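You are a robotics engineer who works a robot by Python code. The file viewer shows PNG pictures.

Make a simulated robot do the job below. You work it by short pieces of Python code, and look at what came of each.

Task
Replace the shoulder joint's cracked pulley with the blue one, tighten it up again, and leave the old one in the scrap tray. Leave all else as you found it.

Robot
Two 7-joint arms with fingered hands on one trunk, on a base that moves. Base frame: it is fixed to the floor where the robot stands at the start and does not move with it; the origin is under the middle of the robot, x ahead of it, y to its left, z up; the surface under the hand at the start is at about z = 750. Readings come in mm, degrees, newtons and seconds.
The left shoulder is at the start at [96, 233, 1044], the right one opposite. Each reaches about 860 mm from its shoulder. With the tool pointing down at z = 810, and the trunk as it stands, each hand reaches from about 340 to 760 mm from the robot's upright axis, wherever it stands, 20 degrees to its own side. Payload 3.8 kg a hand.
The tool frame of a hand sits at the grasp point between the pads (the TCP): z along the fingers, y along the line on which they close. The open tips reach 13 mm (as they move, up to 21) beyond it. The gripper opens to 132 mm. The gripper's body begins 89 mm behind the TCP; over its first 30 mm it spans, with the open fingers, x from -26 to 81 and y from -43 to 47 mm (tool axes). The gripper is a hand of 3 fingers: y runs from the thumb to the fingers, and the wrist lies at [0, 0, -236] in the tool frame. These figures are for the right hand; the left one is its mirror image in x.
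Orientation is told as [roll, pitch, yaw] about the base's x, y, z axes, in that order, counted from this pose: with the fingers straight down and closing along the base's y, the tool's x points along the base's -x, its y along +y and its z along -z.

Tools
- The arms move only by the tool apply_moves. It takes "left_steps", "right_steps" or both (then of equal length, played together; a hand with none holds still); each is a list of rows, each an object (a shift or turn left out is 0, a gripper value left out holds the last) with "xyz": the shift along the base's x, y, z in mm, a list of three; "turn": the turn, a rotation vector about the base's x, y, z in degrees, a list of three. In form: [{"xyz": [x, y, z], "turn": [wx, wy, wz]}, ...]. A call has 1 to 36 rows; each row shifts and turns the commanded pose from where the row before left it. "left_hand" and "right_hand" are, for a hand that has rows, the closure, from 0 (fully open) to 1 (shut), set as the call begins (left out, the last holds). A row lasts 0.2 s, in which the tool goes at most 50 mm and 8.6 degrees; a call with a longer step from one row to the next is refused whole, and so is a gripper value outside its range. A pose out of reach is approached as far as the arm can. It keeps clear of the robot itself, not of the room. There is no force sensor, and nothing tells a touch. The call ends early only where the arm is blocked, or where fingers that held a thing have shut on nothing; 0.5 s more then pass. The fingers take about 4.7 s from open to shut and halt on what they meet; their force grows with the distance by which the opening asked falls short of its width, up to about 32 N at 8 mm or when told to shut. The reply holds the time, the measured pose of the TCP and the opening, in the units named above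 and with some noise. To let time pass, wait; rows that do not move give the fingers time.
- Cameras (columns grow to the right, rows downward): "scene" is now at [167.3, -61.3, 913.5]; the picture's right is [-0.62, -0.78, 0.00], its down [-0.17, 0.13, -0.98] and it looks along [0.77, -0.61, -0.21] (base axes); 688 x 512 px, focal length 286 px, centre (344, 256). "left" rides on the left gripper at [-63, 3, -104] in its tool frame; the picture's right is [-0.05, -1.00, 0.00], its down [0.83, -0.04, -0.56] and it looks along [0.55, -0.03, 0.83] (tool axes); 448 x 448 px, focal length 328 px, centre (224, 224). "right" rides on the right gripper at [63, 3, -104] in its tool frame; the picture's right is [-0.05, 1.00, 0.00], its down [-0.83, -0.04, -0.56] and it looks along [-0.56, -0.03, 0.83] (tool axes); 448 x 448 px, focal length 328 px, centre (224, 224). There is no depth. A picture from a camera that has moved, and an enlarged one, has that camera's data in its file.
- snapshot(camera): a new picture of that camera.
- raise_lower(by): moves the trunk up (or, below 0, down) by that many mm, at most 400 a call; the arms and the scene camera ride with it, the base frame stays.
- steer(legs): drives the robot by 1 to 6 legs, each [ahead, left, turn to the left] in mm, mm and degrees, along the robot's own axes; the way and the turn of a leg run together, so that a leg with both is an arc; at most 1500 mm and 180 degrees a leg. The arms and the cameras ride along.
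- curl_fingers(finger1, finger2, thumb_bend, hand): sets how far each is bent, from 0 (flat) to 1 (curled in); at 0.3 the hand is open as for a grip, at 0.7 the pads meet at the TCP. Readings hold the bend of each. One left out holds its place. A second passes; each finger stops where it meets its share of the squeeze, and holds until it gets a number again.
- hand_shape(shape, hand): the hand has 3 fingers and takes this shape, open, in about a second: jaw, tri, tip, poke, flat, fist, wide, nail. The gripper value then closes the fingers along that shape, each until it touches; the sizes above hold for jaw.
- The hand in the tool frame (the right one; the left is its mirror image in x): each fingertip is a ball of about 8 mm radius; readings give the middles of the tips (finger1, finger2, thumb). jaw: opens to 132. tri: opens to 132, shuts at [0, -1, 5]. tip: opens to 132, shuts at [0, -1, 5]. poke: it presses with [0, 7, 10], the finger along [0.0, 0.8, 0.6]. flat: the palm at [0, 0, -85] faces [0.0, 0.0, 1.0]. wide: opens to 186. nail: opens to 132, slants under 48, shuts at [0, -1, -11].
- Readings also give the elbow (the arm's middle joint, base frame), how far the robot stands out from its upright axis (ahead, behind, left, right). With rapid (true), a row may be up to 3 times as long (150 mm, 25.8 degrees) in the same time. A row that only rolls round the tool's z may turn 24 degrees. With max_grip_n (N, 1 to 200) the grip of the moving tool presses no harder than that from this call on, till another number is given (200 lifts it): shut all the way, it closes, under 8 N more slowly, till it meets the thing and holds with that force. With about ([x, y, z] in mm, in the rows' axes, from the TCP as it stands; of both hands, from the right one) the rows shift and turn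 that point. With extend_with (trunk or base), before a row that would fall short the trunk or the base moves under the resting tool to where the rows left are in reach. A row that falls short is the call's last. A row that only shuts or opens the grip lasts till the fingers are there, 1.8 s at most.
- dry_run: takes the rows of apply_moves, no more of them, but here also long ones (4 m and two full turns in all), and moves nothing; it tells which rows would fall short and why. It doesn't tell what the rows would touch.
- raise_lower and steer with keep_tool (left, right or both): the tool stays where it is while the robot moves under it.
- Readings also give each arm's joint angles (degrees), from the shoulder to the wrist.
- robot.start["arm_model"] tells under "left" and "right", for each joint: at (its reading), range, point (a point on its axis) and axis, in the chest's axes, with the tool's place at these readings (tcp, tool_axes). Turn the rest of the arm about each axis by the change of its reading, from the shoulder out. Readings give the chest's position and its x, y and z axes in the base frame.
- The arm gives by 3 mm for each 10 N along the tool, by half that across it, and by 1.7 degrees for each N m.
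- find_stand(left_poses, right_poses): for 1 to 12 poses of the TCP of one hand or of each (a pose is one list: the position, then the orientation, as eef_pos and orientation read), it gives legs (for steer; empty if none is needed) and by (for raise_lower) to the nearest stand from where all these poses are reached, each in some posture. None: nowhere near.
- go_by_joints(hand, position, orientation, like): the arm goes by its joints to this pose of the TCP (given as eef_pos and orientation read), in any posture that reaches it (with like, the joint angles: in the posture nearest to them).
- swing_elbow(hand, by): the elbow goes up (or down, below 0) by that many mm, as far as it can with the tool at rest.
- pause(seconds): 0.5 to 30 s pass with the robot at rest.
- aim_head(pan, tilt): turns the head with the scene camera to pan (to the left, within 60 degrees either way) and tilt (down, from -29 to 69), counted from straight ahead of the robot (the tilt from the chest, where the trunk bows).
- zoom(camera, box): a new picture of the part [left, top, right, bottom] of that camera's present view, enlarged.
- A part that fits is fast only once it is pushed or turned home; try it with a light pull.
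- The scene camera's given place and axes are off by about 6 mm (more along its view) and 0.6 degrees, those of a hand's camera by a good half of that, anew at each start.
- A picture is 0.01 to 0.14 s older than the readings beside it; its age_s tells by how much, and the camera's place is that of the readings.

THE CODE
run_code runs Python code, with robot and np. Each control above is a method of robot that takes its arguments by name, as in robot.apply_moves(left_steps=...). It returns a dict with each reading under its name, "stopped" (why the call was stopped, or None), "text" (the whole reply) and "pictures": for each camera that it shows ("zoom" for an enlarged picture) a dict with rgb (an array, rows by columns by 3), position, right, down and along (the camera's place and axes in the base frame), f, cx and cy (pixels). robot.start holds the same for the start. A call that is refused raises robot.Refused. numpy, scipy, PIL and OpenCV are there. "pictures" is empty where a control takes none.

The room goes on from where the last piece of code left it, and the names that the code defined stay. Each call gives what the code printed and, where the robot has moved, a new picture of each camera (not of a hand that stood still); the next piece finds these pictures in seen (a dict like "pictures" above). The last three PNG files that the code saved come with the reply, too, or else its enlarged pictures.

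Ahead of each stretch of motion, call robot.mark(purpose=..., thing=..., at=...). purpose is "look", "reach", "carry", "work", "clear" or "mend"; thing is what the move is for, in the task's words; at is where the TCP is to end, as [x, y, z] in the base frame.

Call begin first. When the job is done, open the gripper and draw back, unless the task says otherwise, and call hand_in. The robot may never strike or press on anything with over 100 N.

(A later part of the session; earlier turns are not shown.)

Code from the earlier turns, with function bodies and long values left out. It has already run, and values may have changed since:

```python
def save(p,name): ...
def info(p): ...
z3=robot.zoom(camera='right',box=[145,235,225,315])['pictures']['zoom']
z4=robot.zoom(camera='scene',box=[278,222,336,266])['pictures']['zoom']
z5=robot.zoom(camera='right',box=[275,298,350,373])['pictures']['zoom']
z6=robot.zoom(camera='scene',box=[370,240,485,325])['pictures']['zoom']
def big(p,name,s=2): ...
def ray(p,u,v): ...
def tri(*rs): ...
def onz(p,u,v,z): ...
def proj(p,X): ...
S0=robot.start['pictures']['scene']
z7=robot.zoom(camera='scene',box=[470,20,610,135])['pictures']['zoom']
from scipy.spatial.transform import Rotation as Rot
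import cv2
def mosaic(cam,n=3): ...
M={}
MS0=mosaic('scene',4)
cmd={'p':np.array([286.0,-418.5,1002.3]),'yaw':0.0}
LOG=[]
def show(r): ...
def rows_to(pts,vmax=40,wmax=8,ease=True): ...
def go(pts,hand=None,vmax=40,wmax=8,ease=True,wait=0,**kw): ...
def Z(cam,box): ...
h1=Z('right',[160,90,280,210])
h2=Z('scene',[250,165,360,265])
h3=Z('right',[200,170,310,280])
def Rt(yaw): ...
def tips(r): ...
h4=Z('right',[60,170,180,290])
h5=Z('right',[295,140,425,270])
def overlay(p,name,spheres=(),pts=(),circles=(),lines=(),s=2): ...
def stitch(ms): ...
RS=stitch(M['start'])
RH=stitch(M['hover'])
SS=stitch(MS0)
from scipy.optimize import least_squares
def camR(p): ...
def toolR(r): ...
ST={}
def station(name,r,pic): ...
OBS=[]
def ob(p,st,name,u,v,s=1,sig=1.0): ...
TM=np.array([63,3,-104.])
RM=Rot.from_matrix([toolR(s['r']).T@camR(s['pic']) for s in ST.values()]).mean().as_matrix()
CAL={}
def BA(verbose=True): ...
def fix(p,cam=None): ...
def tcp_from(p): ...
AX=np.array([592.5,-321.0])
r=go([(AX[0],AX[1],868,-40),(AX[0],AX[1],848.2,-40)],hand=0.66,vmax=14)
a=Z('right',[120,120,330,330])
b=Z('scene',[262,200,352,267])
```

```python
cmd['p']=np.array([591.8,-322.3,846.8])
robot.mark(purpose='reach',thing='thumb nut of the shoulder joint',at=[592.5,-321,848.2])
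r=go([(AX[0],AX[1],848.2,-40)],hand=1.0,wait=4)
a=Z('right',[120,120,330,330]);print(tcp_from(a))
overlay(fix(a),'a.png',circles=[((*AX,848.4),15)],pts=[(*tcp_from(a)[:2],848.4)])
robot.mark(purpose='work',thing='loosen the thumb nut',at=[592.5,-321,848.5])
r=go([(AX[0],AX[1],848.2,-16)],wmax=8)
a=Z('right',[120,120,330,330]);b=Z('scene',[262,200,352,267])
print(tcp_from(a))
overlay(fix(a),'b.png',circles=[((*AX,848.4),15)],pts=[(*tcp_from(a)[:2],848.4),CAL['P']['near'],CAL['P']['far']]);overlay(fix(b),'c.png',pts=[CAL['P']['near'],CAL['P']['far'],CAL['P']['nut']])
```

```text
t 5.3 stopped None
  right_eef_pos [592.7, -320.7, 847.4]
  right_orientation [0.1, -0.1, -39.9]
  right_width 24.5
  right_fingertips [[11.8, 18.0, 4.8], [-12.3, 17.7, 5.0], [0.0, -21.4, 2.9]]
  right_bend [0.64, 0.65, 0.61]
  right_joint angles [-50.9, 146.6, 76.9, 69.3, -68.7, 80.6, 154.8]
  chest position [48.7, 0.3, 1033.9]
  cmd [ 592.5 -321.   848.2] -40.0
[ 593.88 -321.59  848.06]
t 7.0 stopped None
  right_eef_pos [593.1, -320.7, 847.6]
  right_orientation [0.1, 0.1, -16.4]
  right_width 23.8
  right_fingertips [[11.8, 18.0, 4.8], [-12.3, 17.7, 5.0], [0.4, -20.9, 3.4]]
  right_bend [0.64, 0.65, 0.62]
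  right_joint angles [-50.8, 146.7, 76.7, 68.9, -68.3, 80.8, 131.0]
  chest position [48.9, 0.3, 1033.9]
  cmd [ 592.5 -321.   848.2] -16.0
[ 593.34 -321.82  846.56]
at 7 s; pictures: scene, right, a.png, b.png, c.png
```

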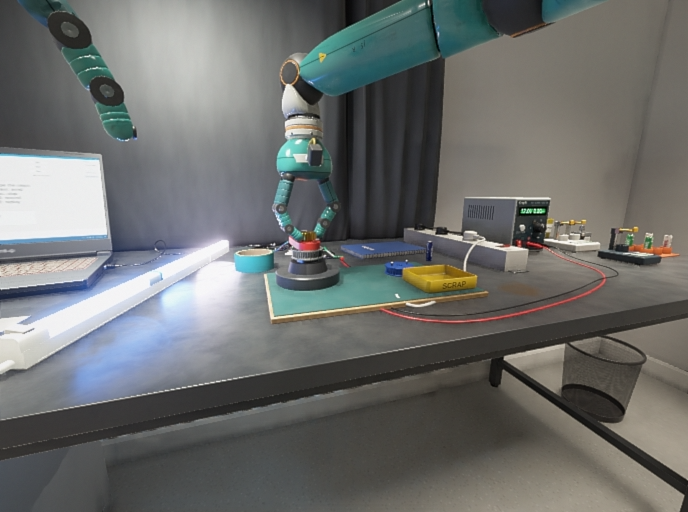

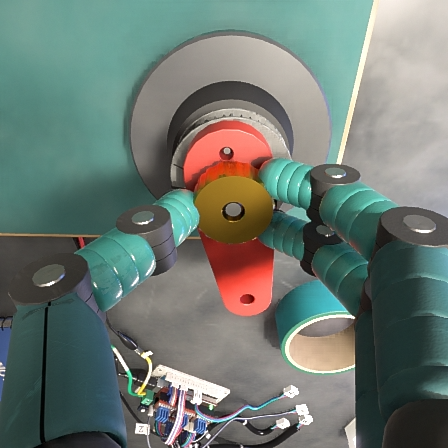

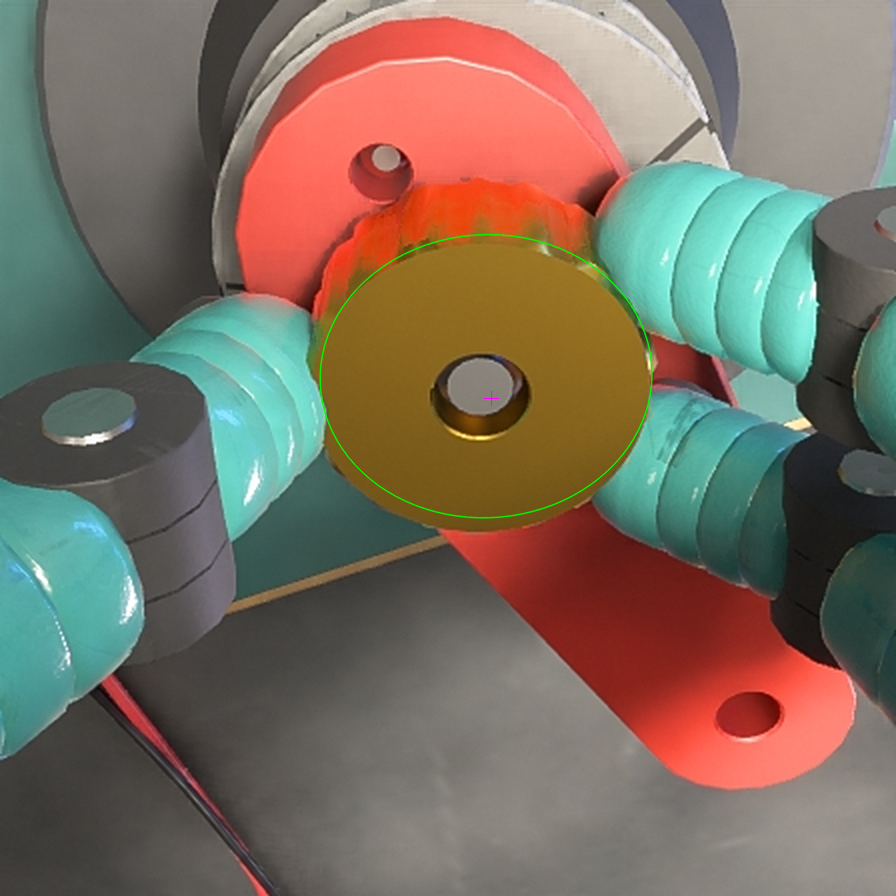

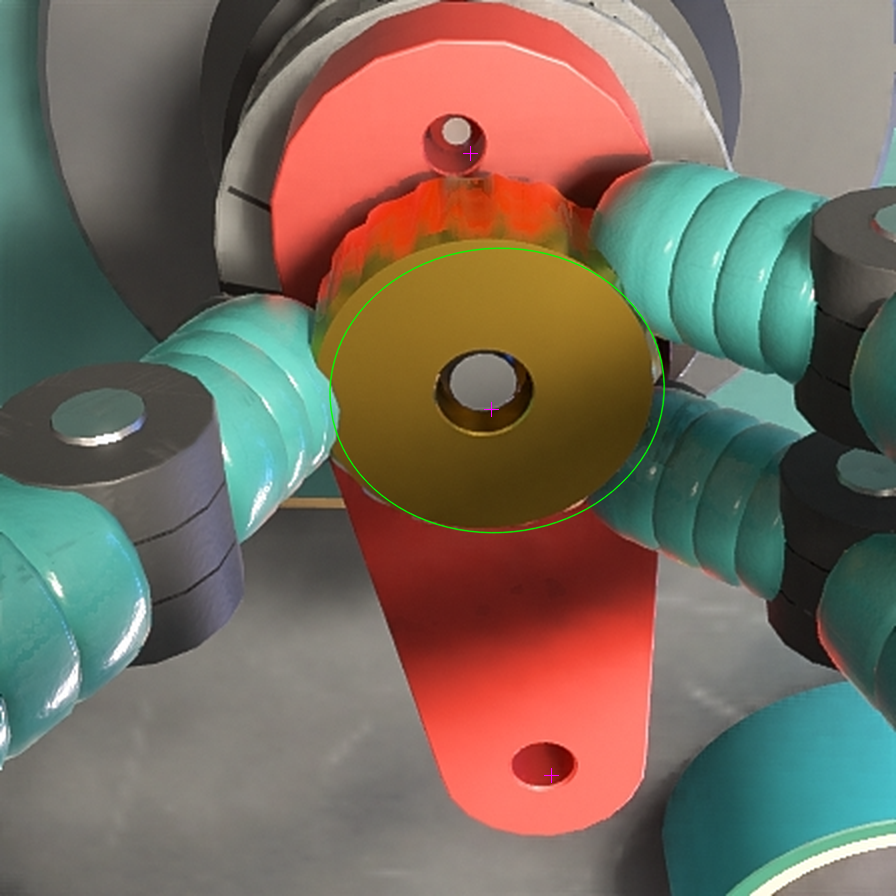

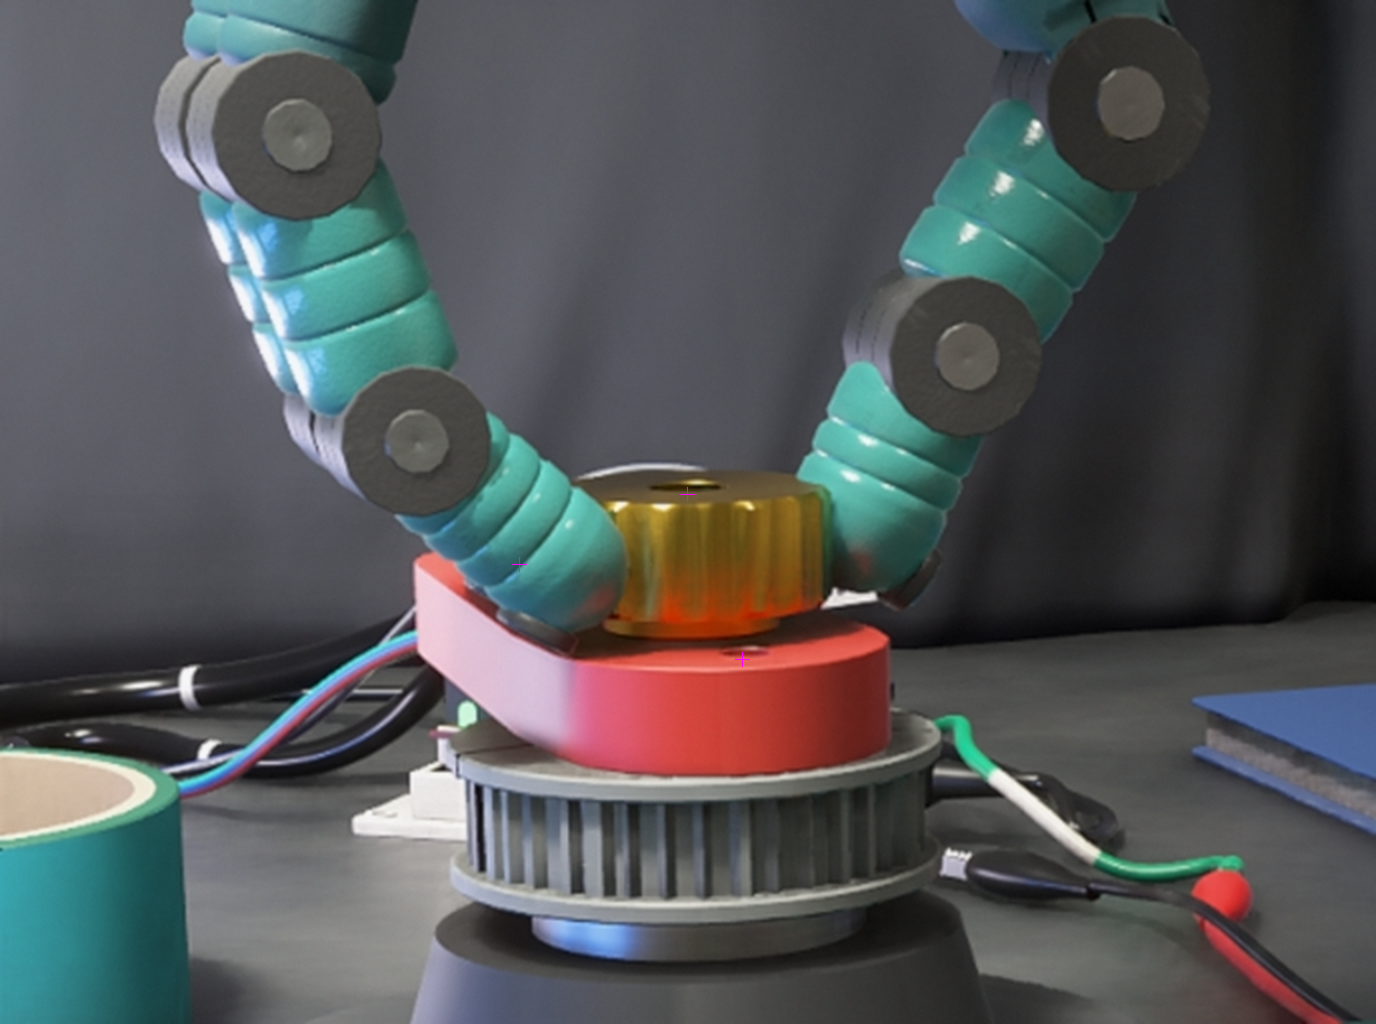

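```python
def gray(p): return cv2.cvtColor(np.asarray(p['rgb']).astype(np.uint8),cv2.COLOR_RGB2GRAY).astype(np.float32)
def match(p,q,box,rng=(12,12)):
    l,t,r_,b_=box;A=gray(p)[t:b_,l:r_];G=gray(q)
    L=max(l-rng[0],0);T_=max(t-rng[1],0)
    B=G[T_:b_+rng[1],L:r_+rng[0]]
    m=cv2.matchTemplate(B,A,cv2.TM_CCOEFF_NORMED);j,i=np.unravel_index(m.argmax(),m.shape)
    f=lambda a,b,c:(a-c)/(2*(a-2*b+c))
    dx=f(*m[j,i-1:i+2]) if 0<i<m.shape[1]-1 else 0;dy=f(*m[j-1:j+2,i]) if 0<j<m.shape[0]-1 else 0
    return np.round([L+i+dx-l,T_+j+dy-t,m.max()],2)
c=Z('scene',[278,222,336,266])
print('nut hole',match(z4,c,(305,110,385,130)),'stand',match(z4,c,(200,455,500,495)),'link',match(z4,c,(260,325,420,350)))
big(c,'a.png')
```

```text
nut hole [-0.04 -6.41  0.78] stand [-0.09 -5.89  1.  ] link [ 1.25 -6.1   0.99]
at 7 s; pictures: a.png
```

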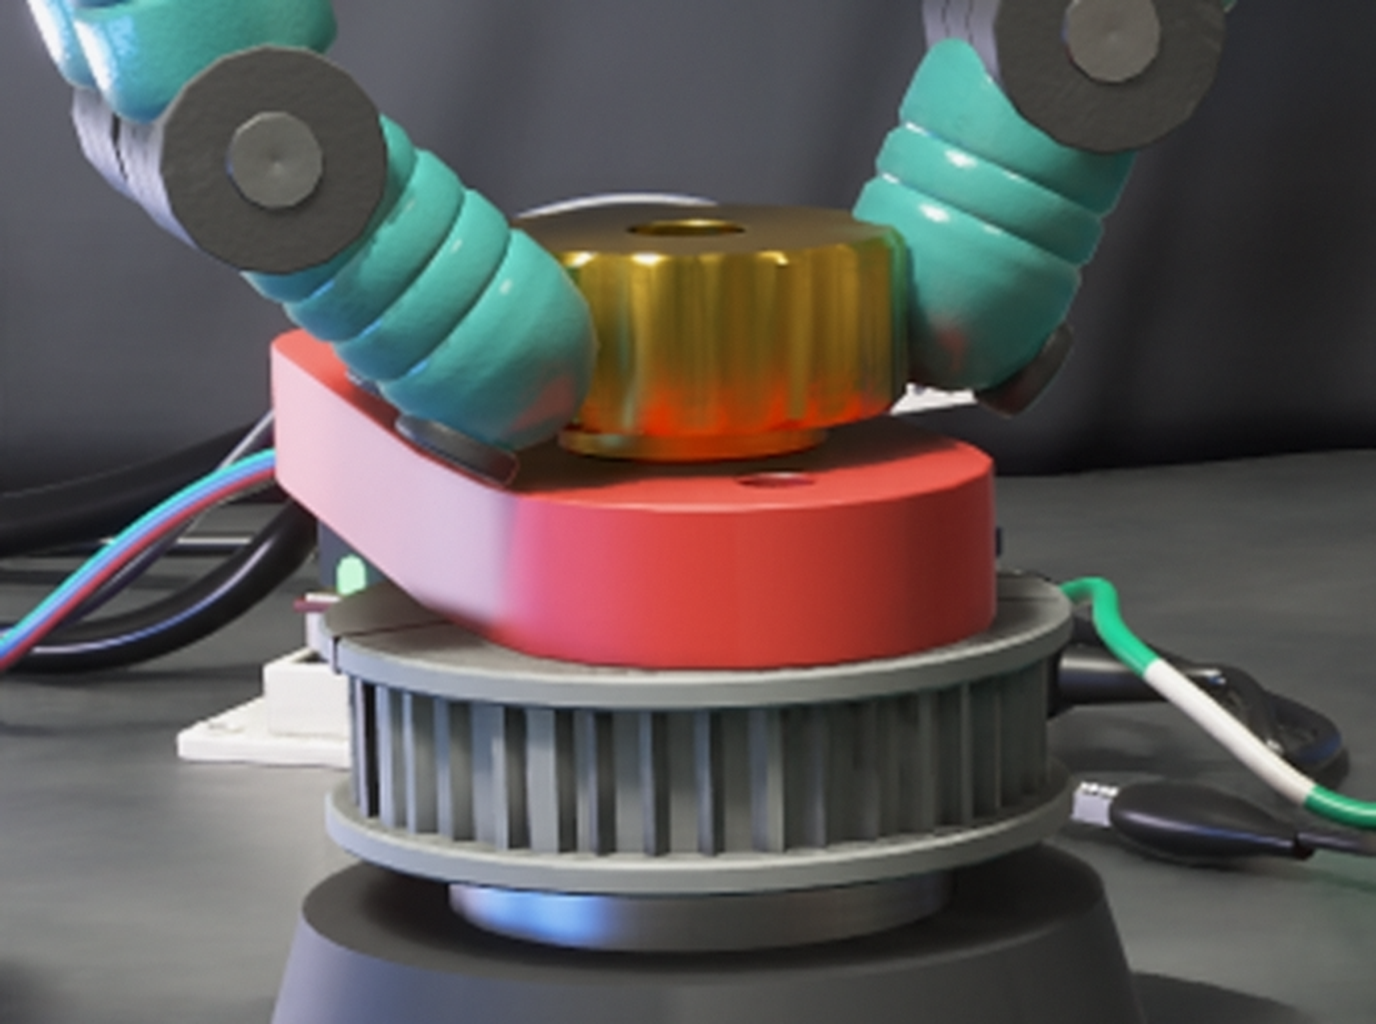

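```python
RA=stitch(mosaic('right',4));rA=LOG[-1]
def roll(yaw,dz=0,step=22,hand=None,**kw):
    d=yaw-cmd['yaw'];n=int(np.ceil(abs(d)/step));w=np.r_[0.5,np.ones(max(n-1,0)),0.5];w=w/w.sum()
    rows=[{"xyz":[0,0,float(dz*k)],"turn":[0,0,float(d*k)]} for k in w]
    if hand is not None: kw['right_hand']=hand
    r=robot.apply_moves(right_steps=rows,**kw)
    cmd['yaw']=float(yaw);cmd['p']=cmd['p']+[0,0,dz];show(r);return r
def rise():
    c=Z('scene',[278,222,336,266])
    a=match(z4,c,(305,110,385,130),(12,100));b=match(z4,c,(200,455,500,495),(20,17))
    print('nut',a,'stand',b,'rise mm',round(-(a[1]-b[1])*496/3324/1.0,2));return c
try:
    r=roll(140,0.9)
except robot.Refused as e:
    print('refused',e)
c=rise();big(c,'a.png')
RB=stitch(mosaic('right',4));rB=LOG[-1]
save(RA,'b.png');save(RB,'c.png')
```

```text
t 9.2 stopped None
  right_eef_pos [592.2, -320.4, 846.7]
  right_orientation [0.1, 0.0, 140.3]
  right_width 23.6
  right_fingertips [[11.8, 18.0, 4.8], [-12.3, 17.7, 5.0], [0.4, -20.9, 3.4]]
  right_bend [0.64, 0.65, 0.62]
  right_joint angles [-53.4, 146.5, 80.6, 69.3, -70.8, 82.0, -24.7]
  chest position [49.0, 0.6, 1035.5]
  cmd [ 592.5 -321.   849.1] 140.0
nut [1.01 5.1  0.92] stand [1.71 8.83 1.  ] rise mm 0.56
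at 9 s; pictures: scene, right, a.png, b.png, c.png
```

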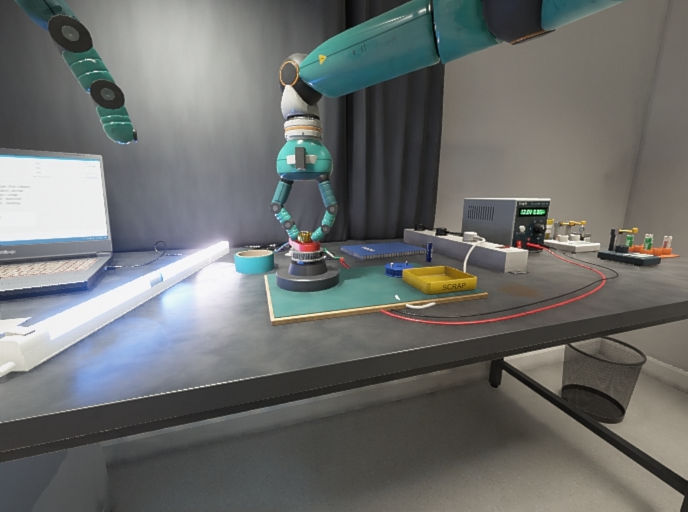

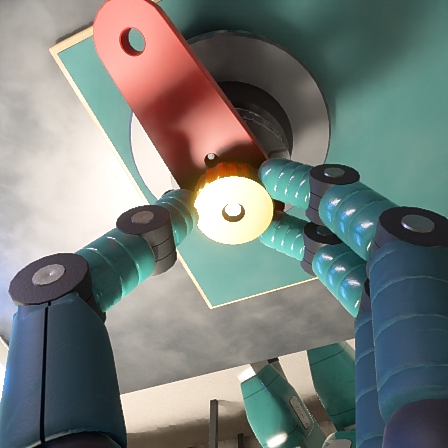

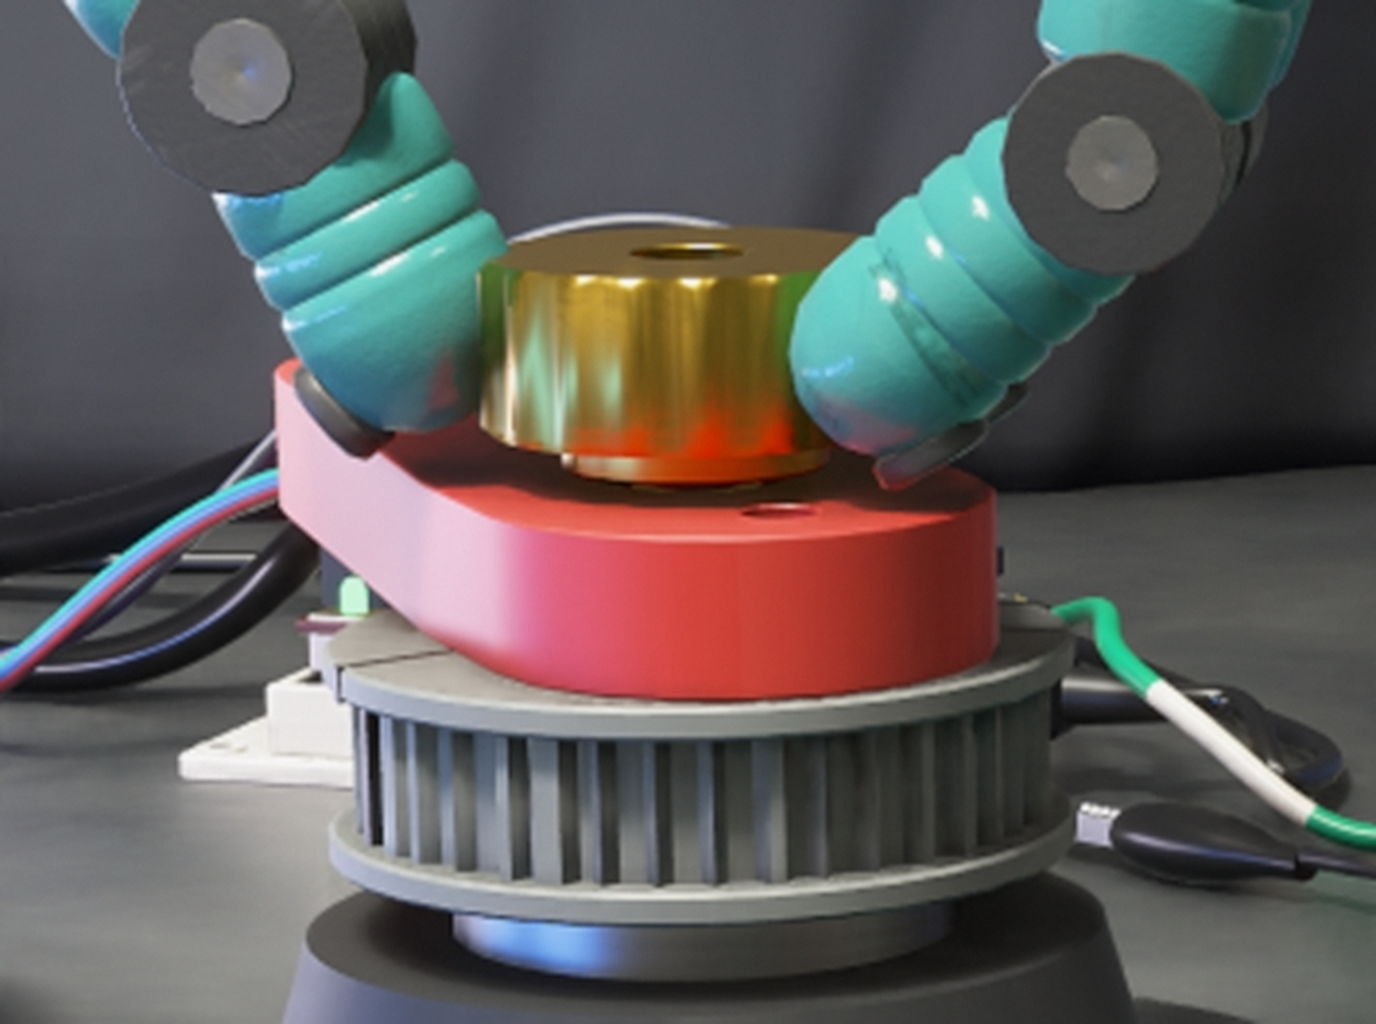

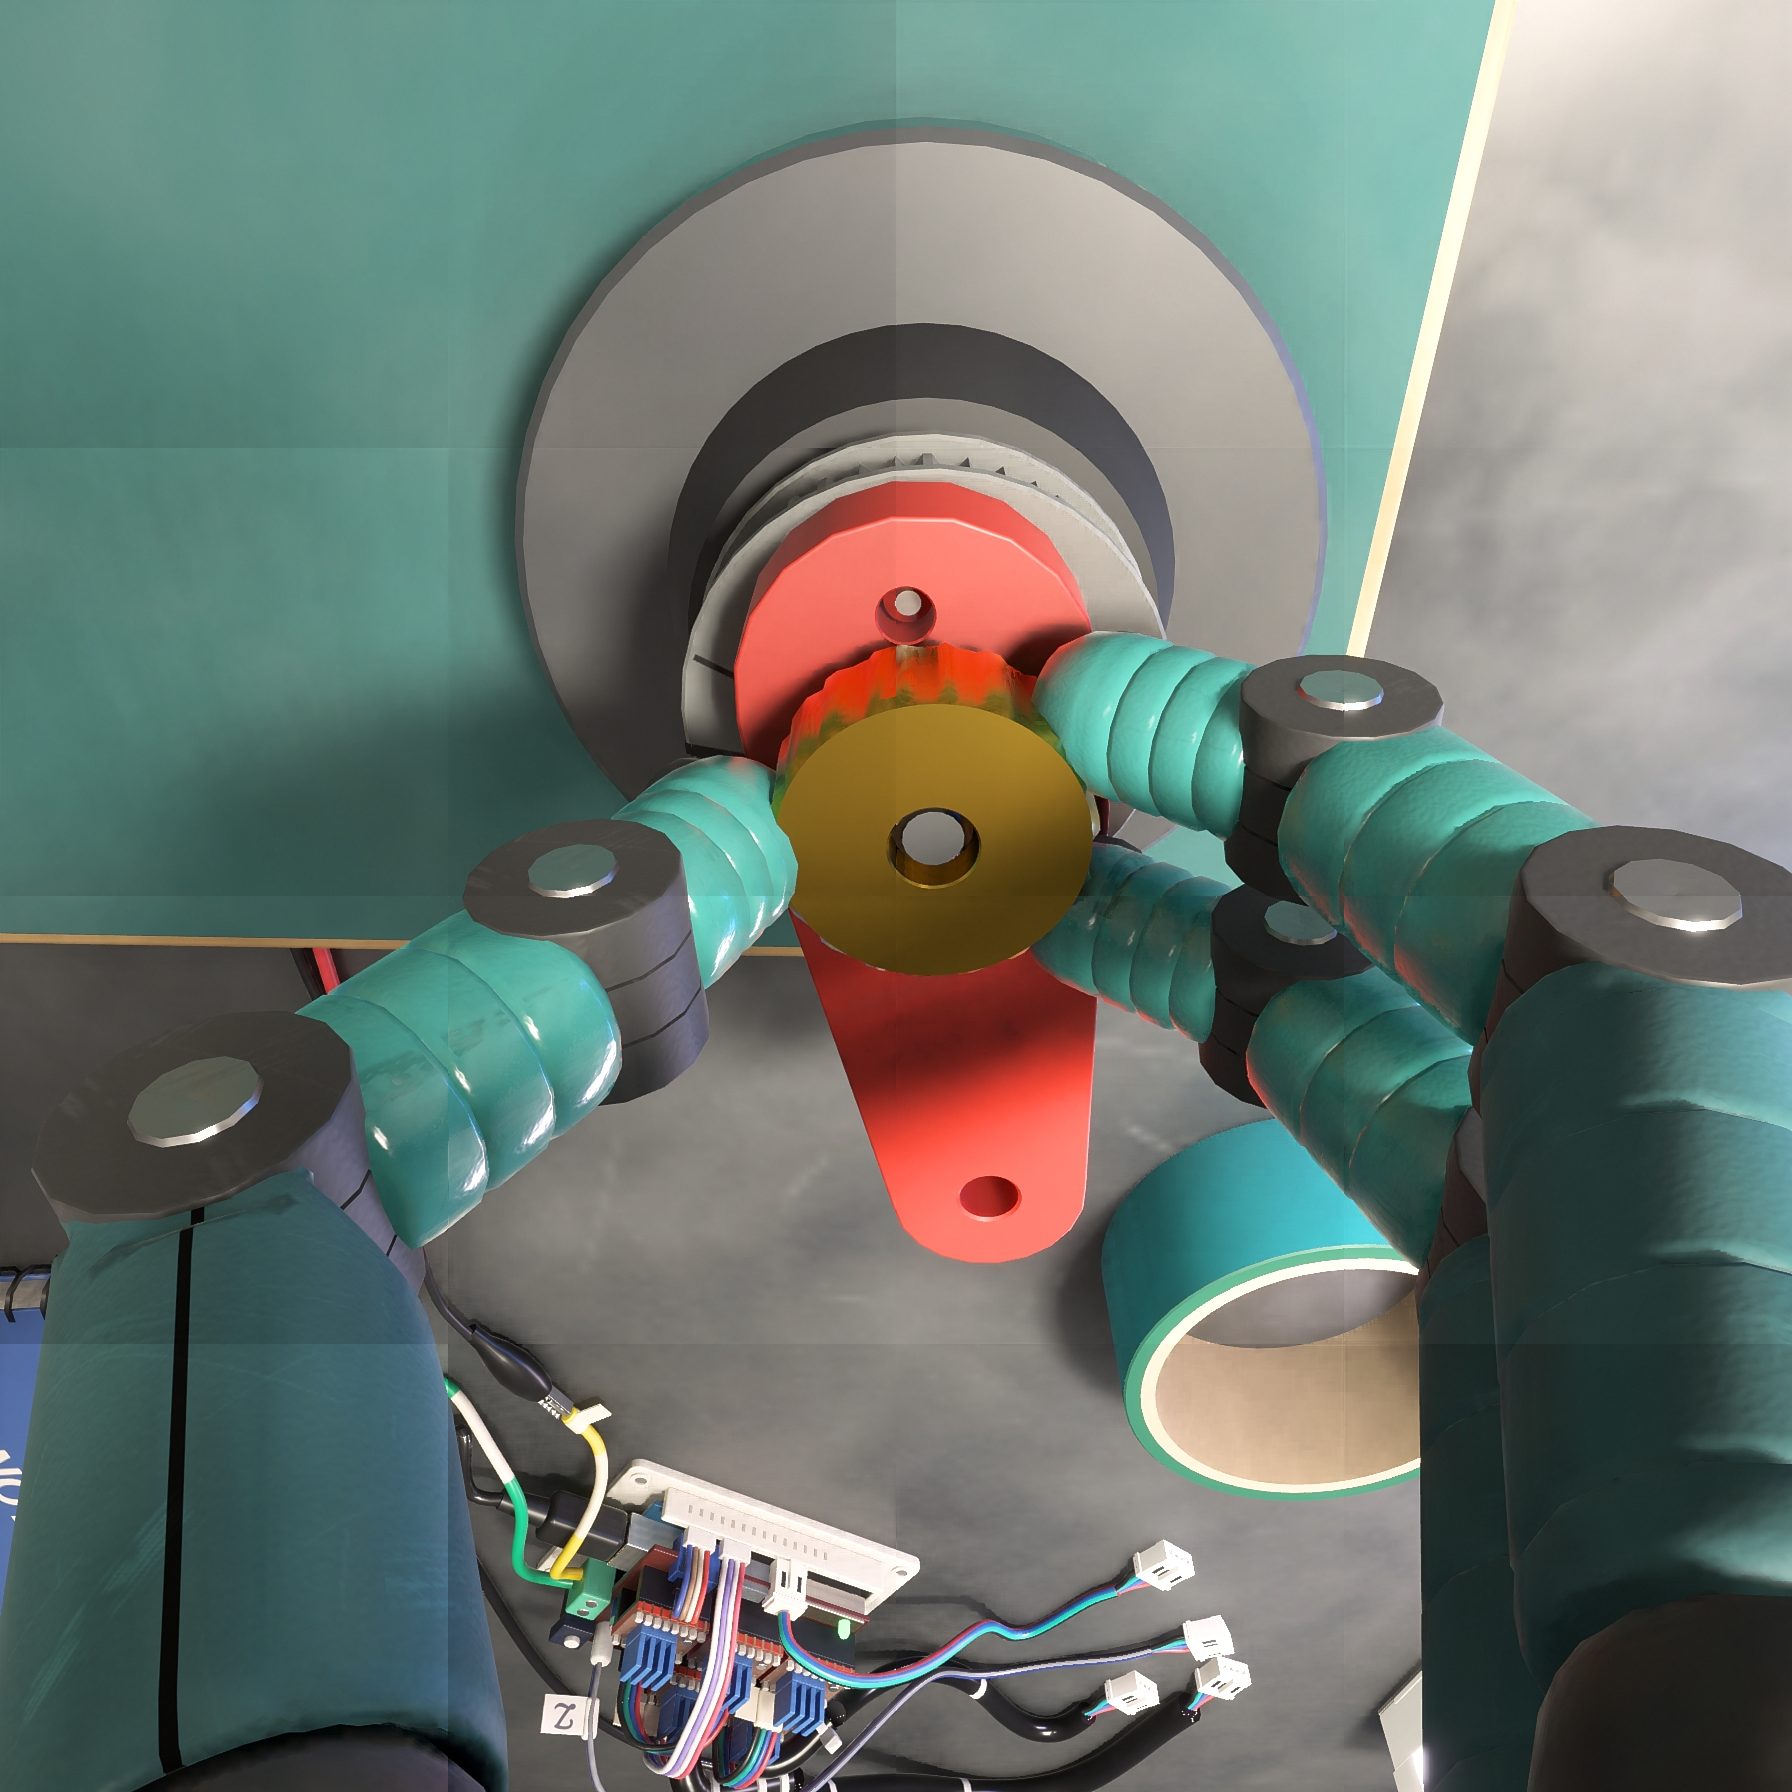

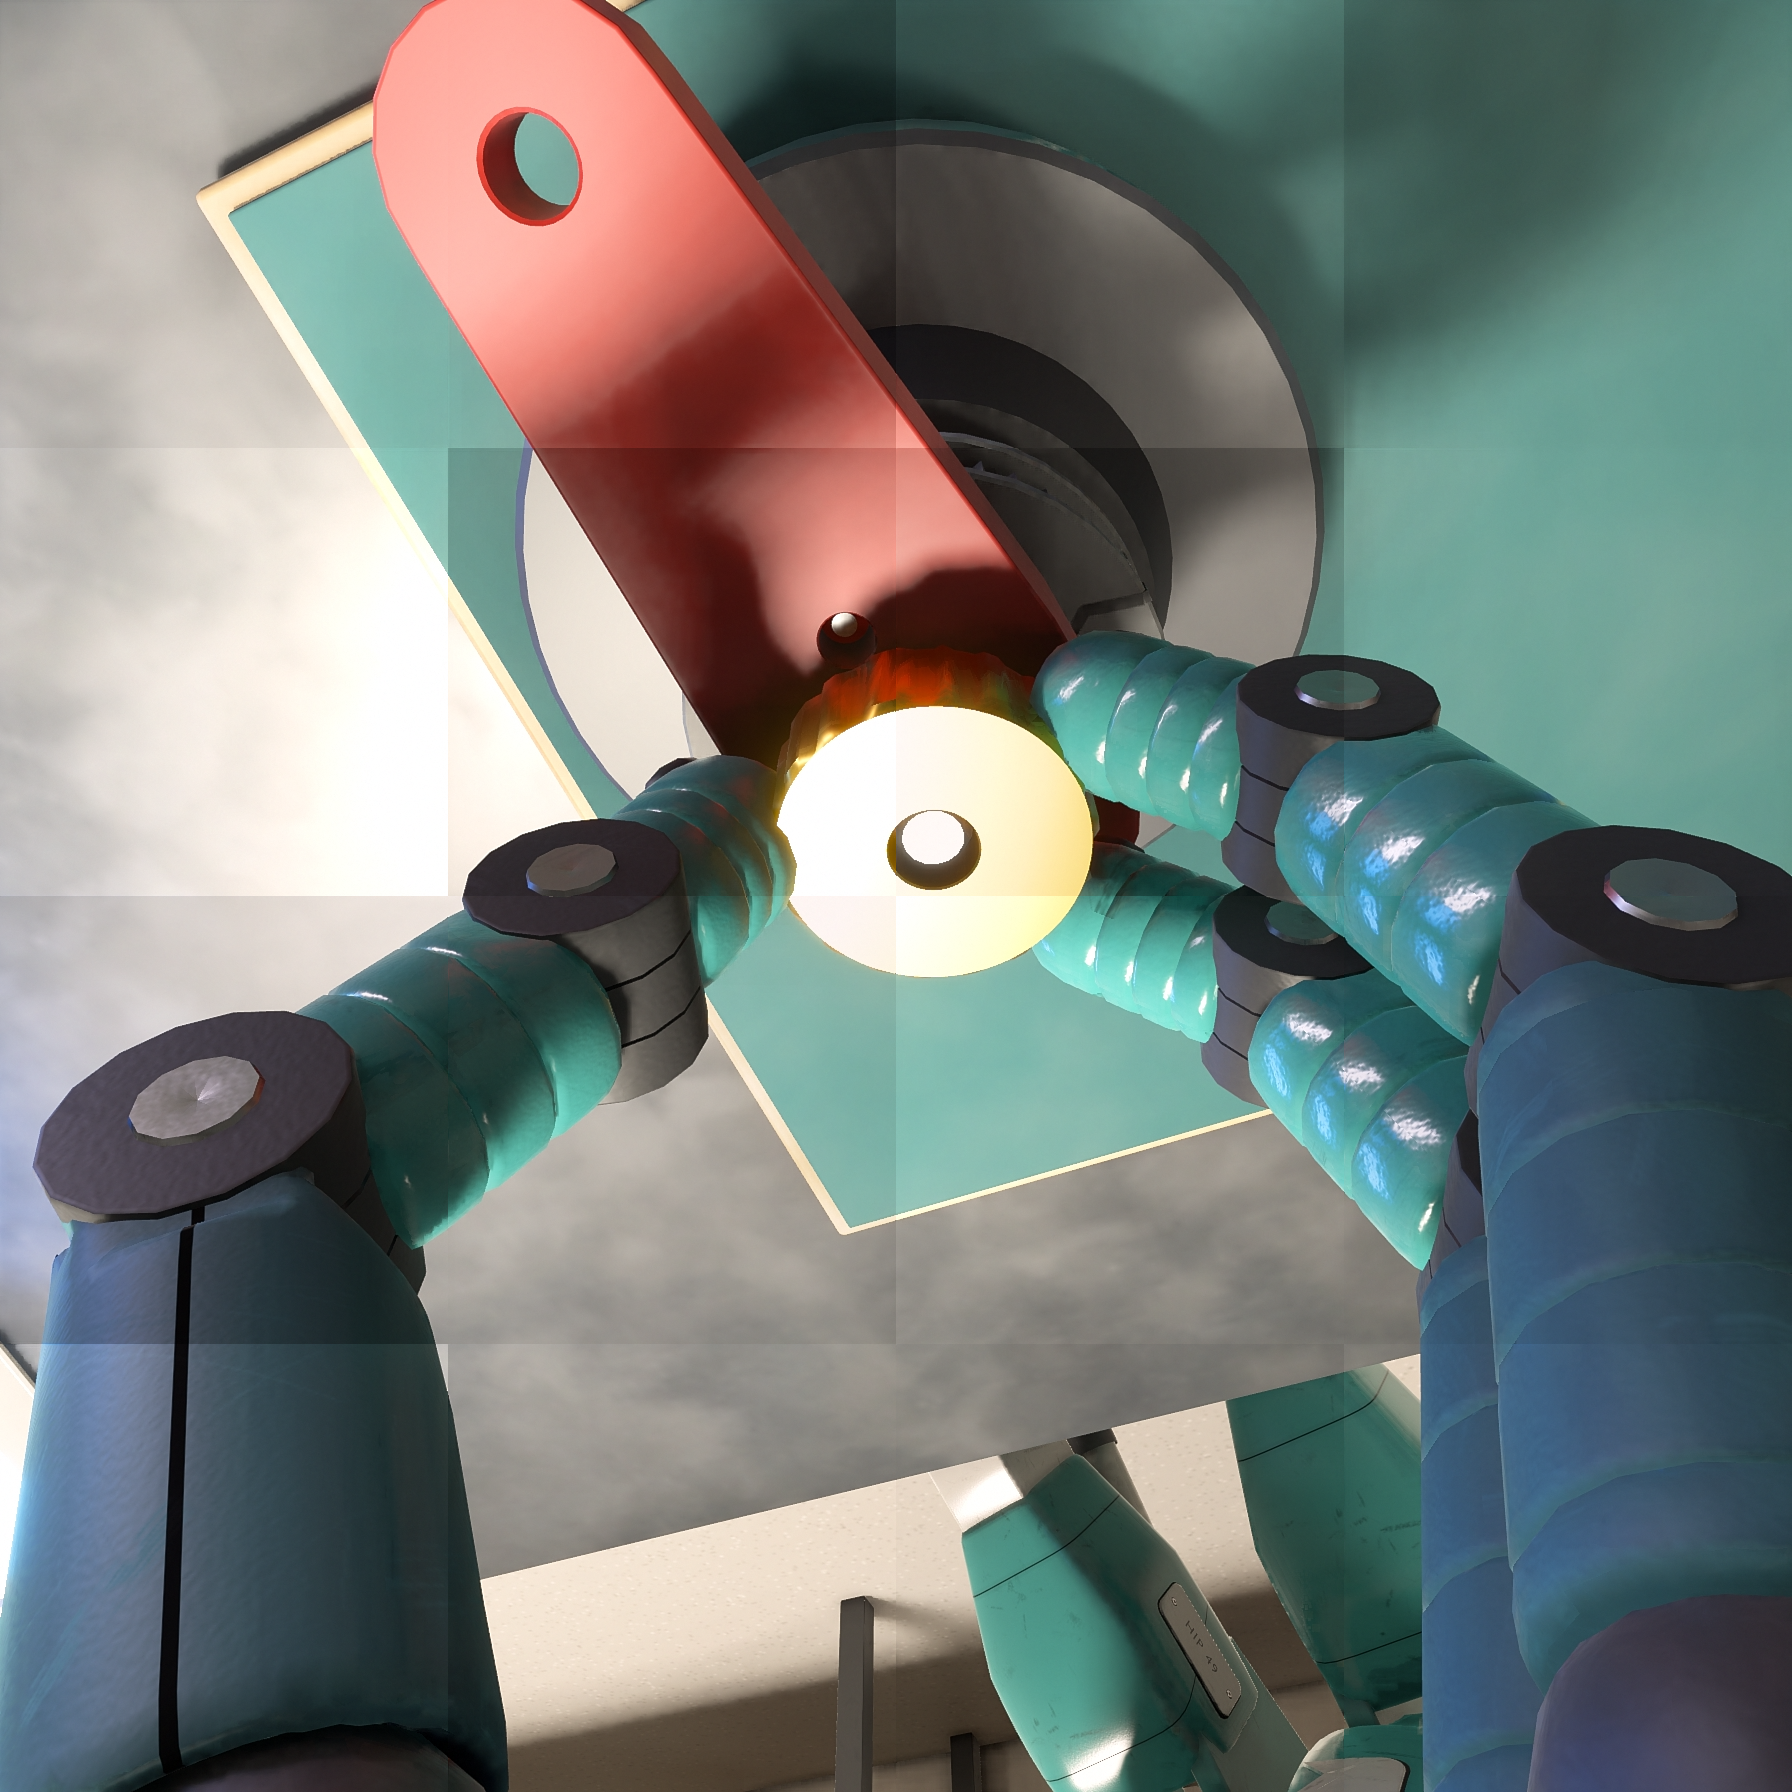

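```python
def roll(yaw,dz=0,step=23,hand=None,quiet=False,**kw):
    d=yaw-cmd['yaw'];n=int(np.ceil(abs(d)/step));w=np.r_[0.5,np.ones(max(n-1,0)),0.5];w=w/w.sum()
    rows=[{"xyz":[0,0,float(dz*k)],"turn":[0,0,float(d*k)]} for k in w]
    if hand is not None: kw['right_hand']=hand; rows=[{"xyz":[0,0,0]}]+rows
    r=robot.apply_moves(right_steps=rows,**kw)
    cmd['yaw']=float(yaw);cmd['p']=cmd['p']+[0,0,dz];show(r);return r
def show(r):
    LOG.append(r)
    print('t',r['t'],r['stopped'],r['right_eef_pos'],r['right_orientation'],'w',r['right_width'],'cmd',np.round(cmd['p'],2),round(cmd['yaw'],2),'J',r['right_joint angles'],[ (k,r[k]) for k in r if 'short' in k or 'allow' in k])
r=roll(278,0.5+1.5)
c=rise();save(c,'a.png')
```

```text
t 11.0 None [593.0, -322.5, 849.4] [-0.1, -0.1, -81.6] w 23.3 cmd [ 592.5 -321.   851.1] 278.0 J [-54.3, 146.3, 82.5, 69.0, -71.9, 82.9, -162.8] [("right joints allow a turn about the tool's z of", [330.0, -10.0])]
nut [-0.87 -6.65  0.85] stand [0.   0.78 1.  ] rise mm 1.11
at 11 s; pictures: scene, right, a.png
```

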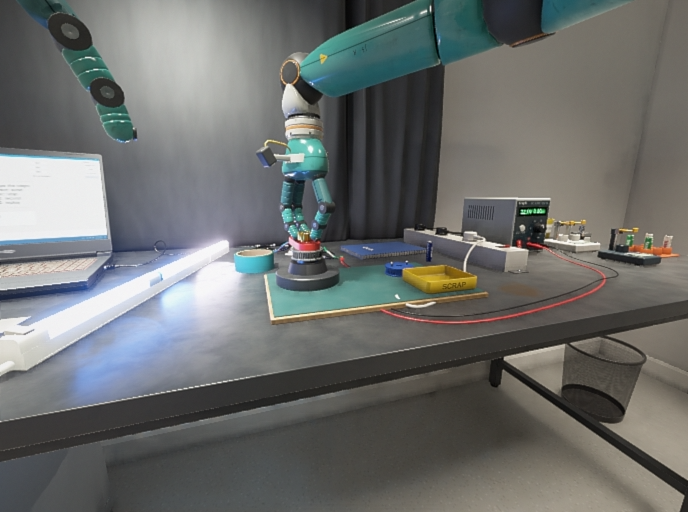

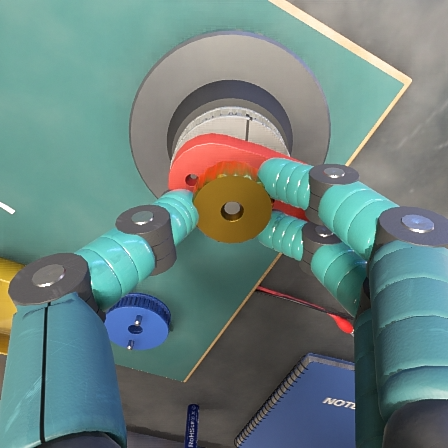

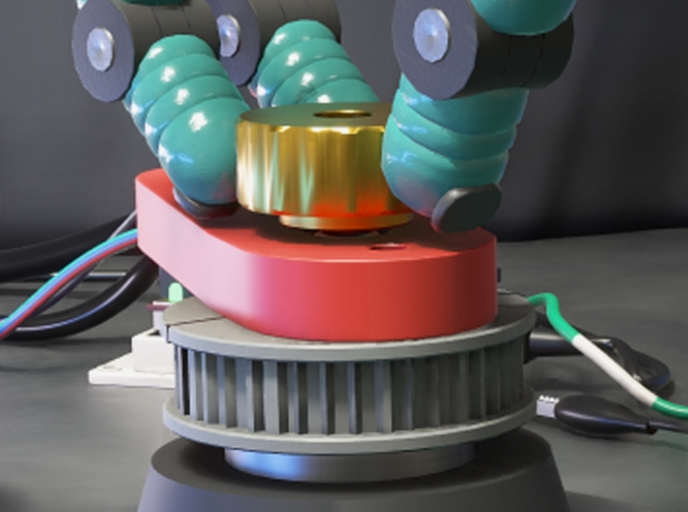

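```python
RC=stitch(mosaic('right',4));rC=LOG[-1]
turned=318
robot.mark(purpose='work',thing='unscrew the thumb nut',at=[592.5,-321,852])
r=roll(-44,-1.2,hand=0.69)
c0=rise();save(c0,'a.png')
r=roll(278,1.12+1.4,hand=1.0,max_grip_n=20);turned+=322
c=rise();save(c,'b.png');print('expected',turned/360*1.25)
```

```text
t 16.1 None [591.5, -321.5, 848.9] [-0.1, -0.1, -44.0] w 40.9 cmd [ 592.5 -321.   849.9] -44.0 J [-50.1, 146.8, 75.8, 69.5, -68.2, 80.6, 159.1] [("right joints allow a turn about the tool's z of", [10.0, -330.0])]
nut [ 0.14 -6.04  0.93] stand [-0.06  1.15  1.  ] rise mm 1.07
t 21.0 None [593.2, -320.7, 851.1] [0.0, -0.1, -81.6] w 24.8 cmd [ 592.5  -321.    852.42] 278.0 J [-53.7, 146.5, 82.3, 69.0, -71.7, 83.1, -162.7] [("right joints allow a turn about the tool's z of", [330.0, -10.0])]
nut [ -7.43 -21.26   0.63] stand [-1.76 -6.74  1.  ] rise mm 2.17
expected 2.2222222222222223
at 21 s; pictures: scene, a.png, b.png
```

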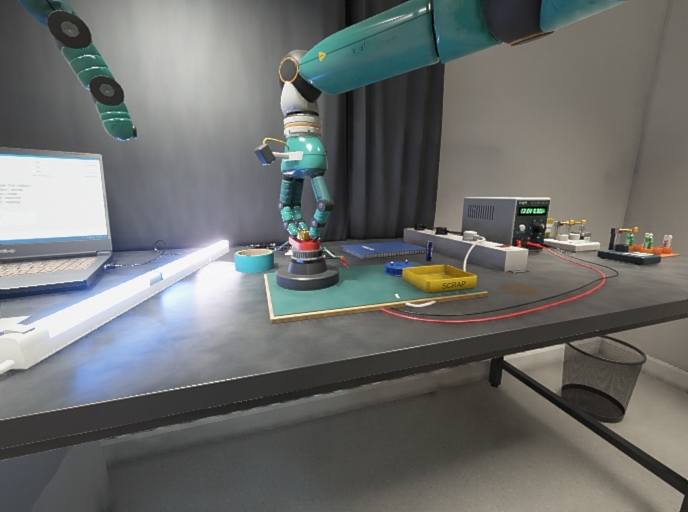

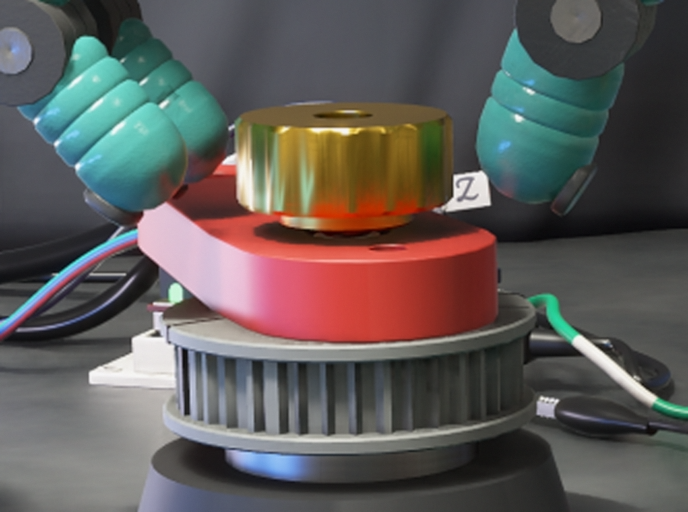

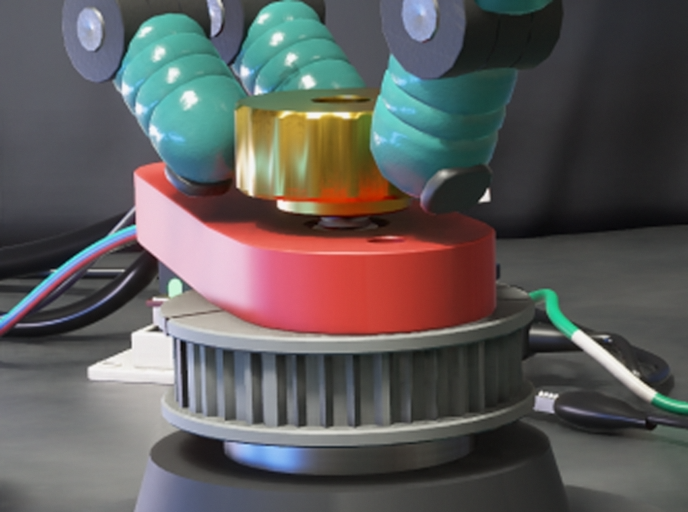

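```python
cref=c;rref=2.2
def rise2():
    c=Z('scene',[278,222,336,266])
    a=match(cref,c,(262,86,368,112),(12,80));b=match(cref,c,(200,450,500,485),(20,26))
    v=rref-(a[1]-b[1])*496/3324
    print('nut',a,'stand',b,'rise mm',round(v,2));return c,v
for i in range(3):
    r=roll(-44,-1.4,hand=0.71)
    r=roll(278,1.12+1.4,hand=1.0);turned+=322
    c,v=rise2();print('expected',round(turned/360*1.25,2))
    if abs(v-turned/360*1.25)>0.35 or r['stopped']: break
save(c,'a.png')
```

```text
t 25.5 None [592.8, -320.8, 850.5] [-0.1, 0.0, -44.1] w 38.3 cmd [ 592.5  -321.    851.02] -44.0 J [-50.9, 146.6, 77.1, 69.1, -68.7, 81.2, 159.0] [("right joints allow a turn about the tool's z of", [10.0, -330.0])]
t 29.9 None [591.6, -321.0, 850.5] [-0.4, 0.1, -81.9] w 22.1 cmd [ 592.5  -321.    853.54] 278.0 J [-52.4, 146.7, 79.7, 68.6, -69.9, 82.5, -163.0] [("right joints allow a turn about the tool's z of", [330.0, -10.0])]
nut [4.14 3.33 0.85] stand [ 1.18 10.87  1.  ] rise mm 3.33
expected 3.34
t 34.5 None [592.4, -321.4, 851.5] [-0.1, -0.2, -44.0] w 37.3 cmd [ 592.5  -321.    852.14] -44.0 J [-49.1, 146.8, 74.7, 69.2, -67.4, 80.5, 158.5] [("right joints allow a turn about the tool's z of", [10.0, -330.0])]
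t 39.0 None [592.0, -321.9, 852.8] [-0.2, 0.1, -81.6] w 22.7 cmd [ 592.5  -321.    854.66] 278.0 J [-54.1, 146.1, 83.1, 69.1, -71.9, 83.7, -162.8] [("right joints allow a turn about the tool's z of", [330.0, -10.0])]
nut [  5.54 -10.72   0.82] stand [0.74 4.62 1.  ] rise mm 4.49
expected 4.46
t 43.6 None [592.8, -321.0, 853.7] [-0.2, -0.1, -44.3] w 38.4 cmd [ 592.5  -321.    853.26] -44.0 J [-48.8, 146.9, 74.5, 69.0, -67.2, 80.8, 158.9] [("right joints allow a turn about the tool's z of", [10.0, -330.0])]
t 48.0 None [592.8, -320.2, 855.4] [0.1, -0.2, -81.7] w 21.8 cmd [ 592.5  -321.    855.78] 278.0 J [-52.5, 146.1, 81.3, 69.3, -70.9, 83.2, -162.8] [("right joints allow a turn about the tool's z of", [330.0, -10.0])]
nut [  6.11 -33.28   0.7 ] stand [ 1.08 -0.41  1.  ] rise mm 7.1
expected 5.58
at 48 s; pictures: scene, right, a.png
```

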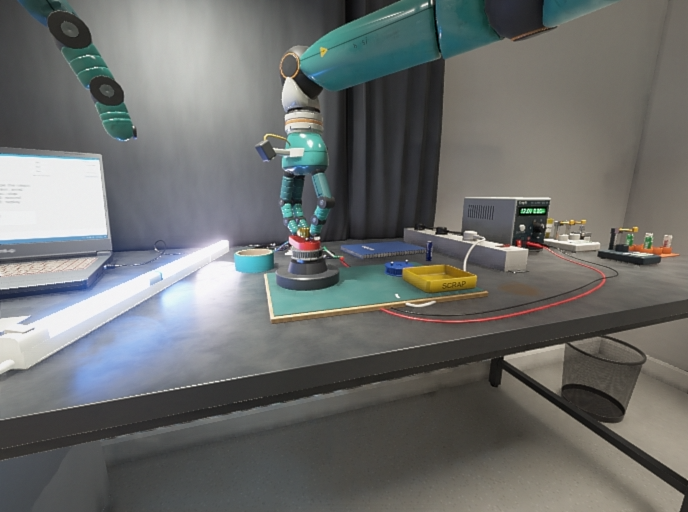

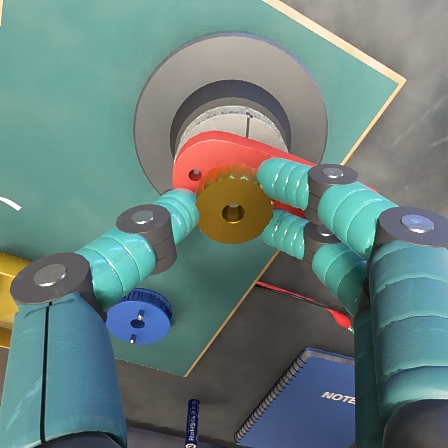

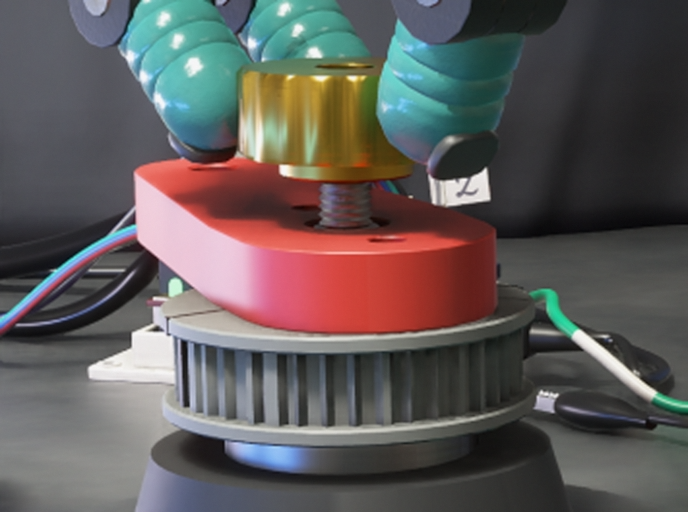

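```python
F=fix(RS)
print('tray rim',[onz(F,*uv,782) for uv in [(578,750),(897,826),(822,1040),(531,970)]])
print('mat',[onz(F,*uv,760.2) for uv in [(577,673),(1569,955),(478,1170)]])
robot.mark(purpose='carry',thing='thumb nut, to the mat',at=[508,-262,776.5])
r=go([(AX[0],AX[1],861,278)],vmax=3)
c,v=rise2()
if v>10.5:
    r=go([(AX[0],AX[1],876,278)],vmax=8)
c=Z('scene',[278,214,336,258]);big(c,'a.png');cstud=c
```

```text
tray rim [array([ 384.8, -518.1,  782. ]), array([ 414. , -429.7,  782. ]), array([ 493.9, -458.2,  782. ]), array([ 461. , -547.2,  782. ])]
mat [array([ 371.1, -520.3,  760.2]), array([ 487.6, -210.4,  760.2]), array([ 569.3, -594.9,  760.2])]
t 48.8 None [592.7, -319.7, 861.1] [0.1, -0.1, -82.1] w 21.8 cmd [ 592.5 -321.   861. ] 278.0 J [-51.9, 146.0, 81.3, 69.3, -70.8, 83.7, -162.5] [("right joints allow a turn about the tool's z of", [330.0, -10.0])]
nut [  2.25 -66.99   0.64] stand [1.37 0.55 1.  ] rise mm 12.28
t 49.8 None [592.7, -319.5, 876.3] [0.1, -0.1, -82.1] w 21.8 cmd [ 592.5 -321.   876. ] 278.0 J [-50.2, 146.0, 81.2, 68.5, -70.2, 85.6, -162.8] [("right joints allow a turn about the tool's z of", [330.0, -10.0])]
at 50 s; pictures: scene, right, a.png
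```

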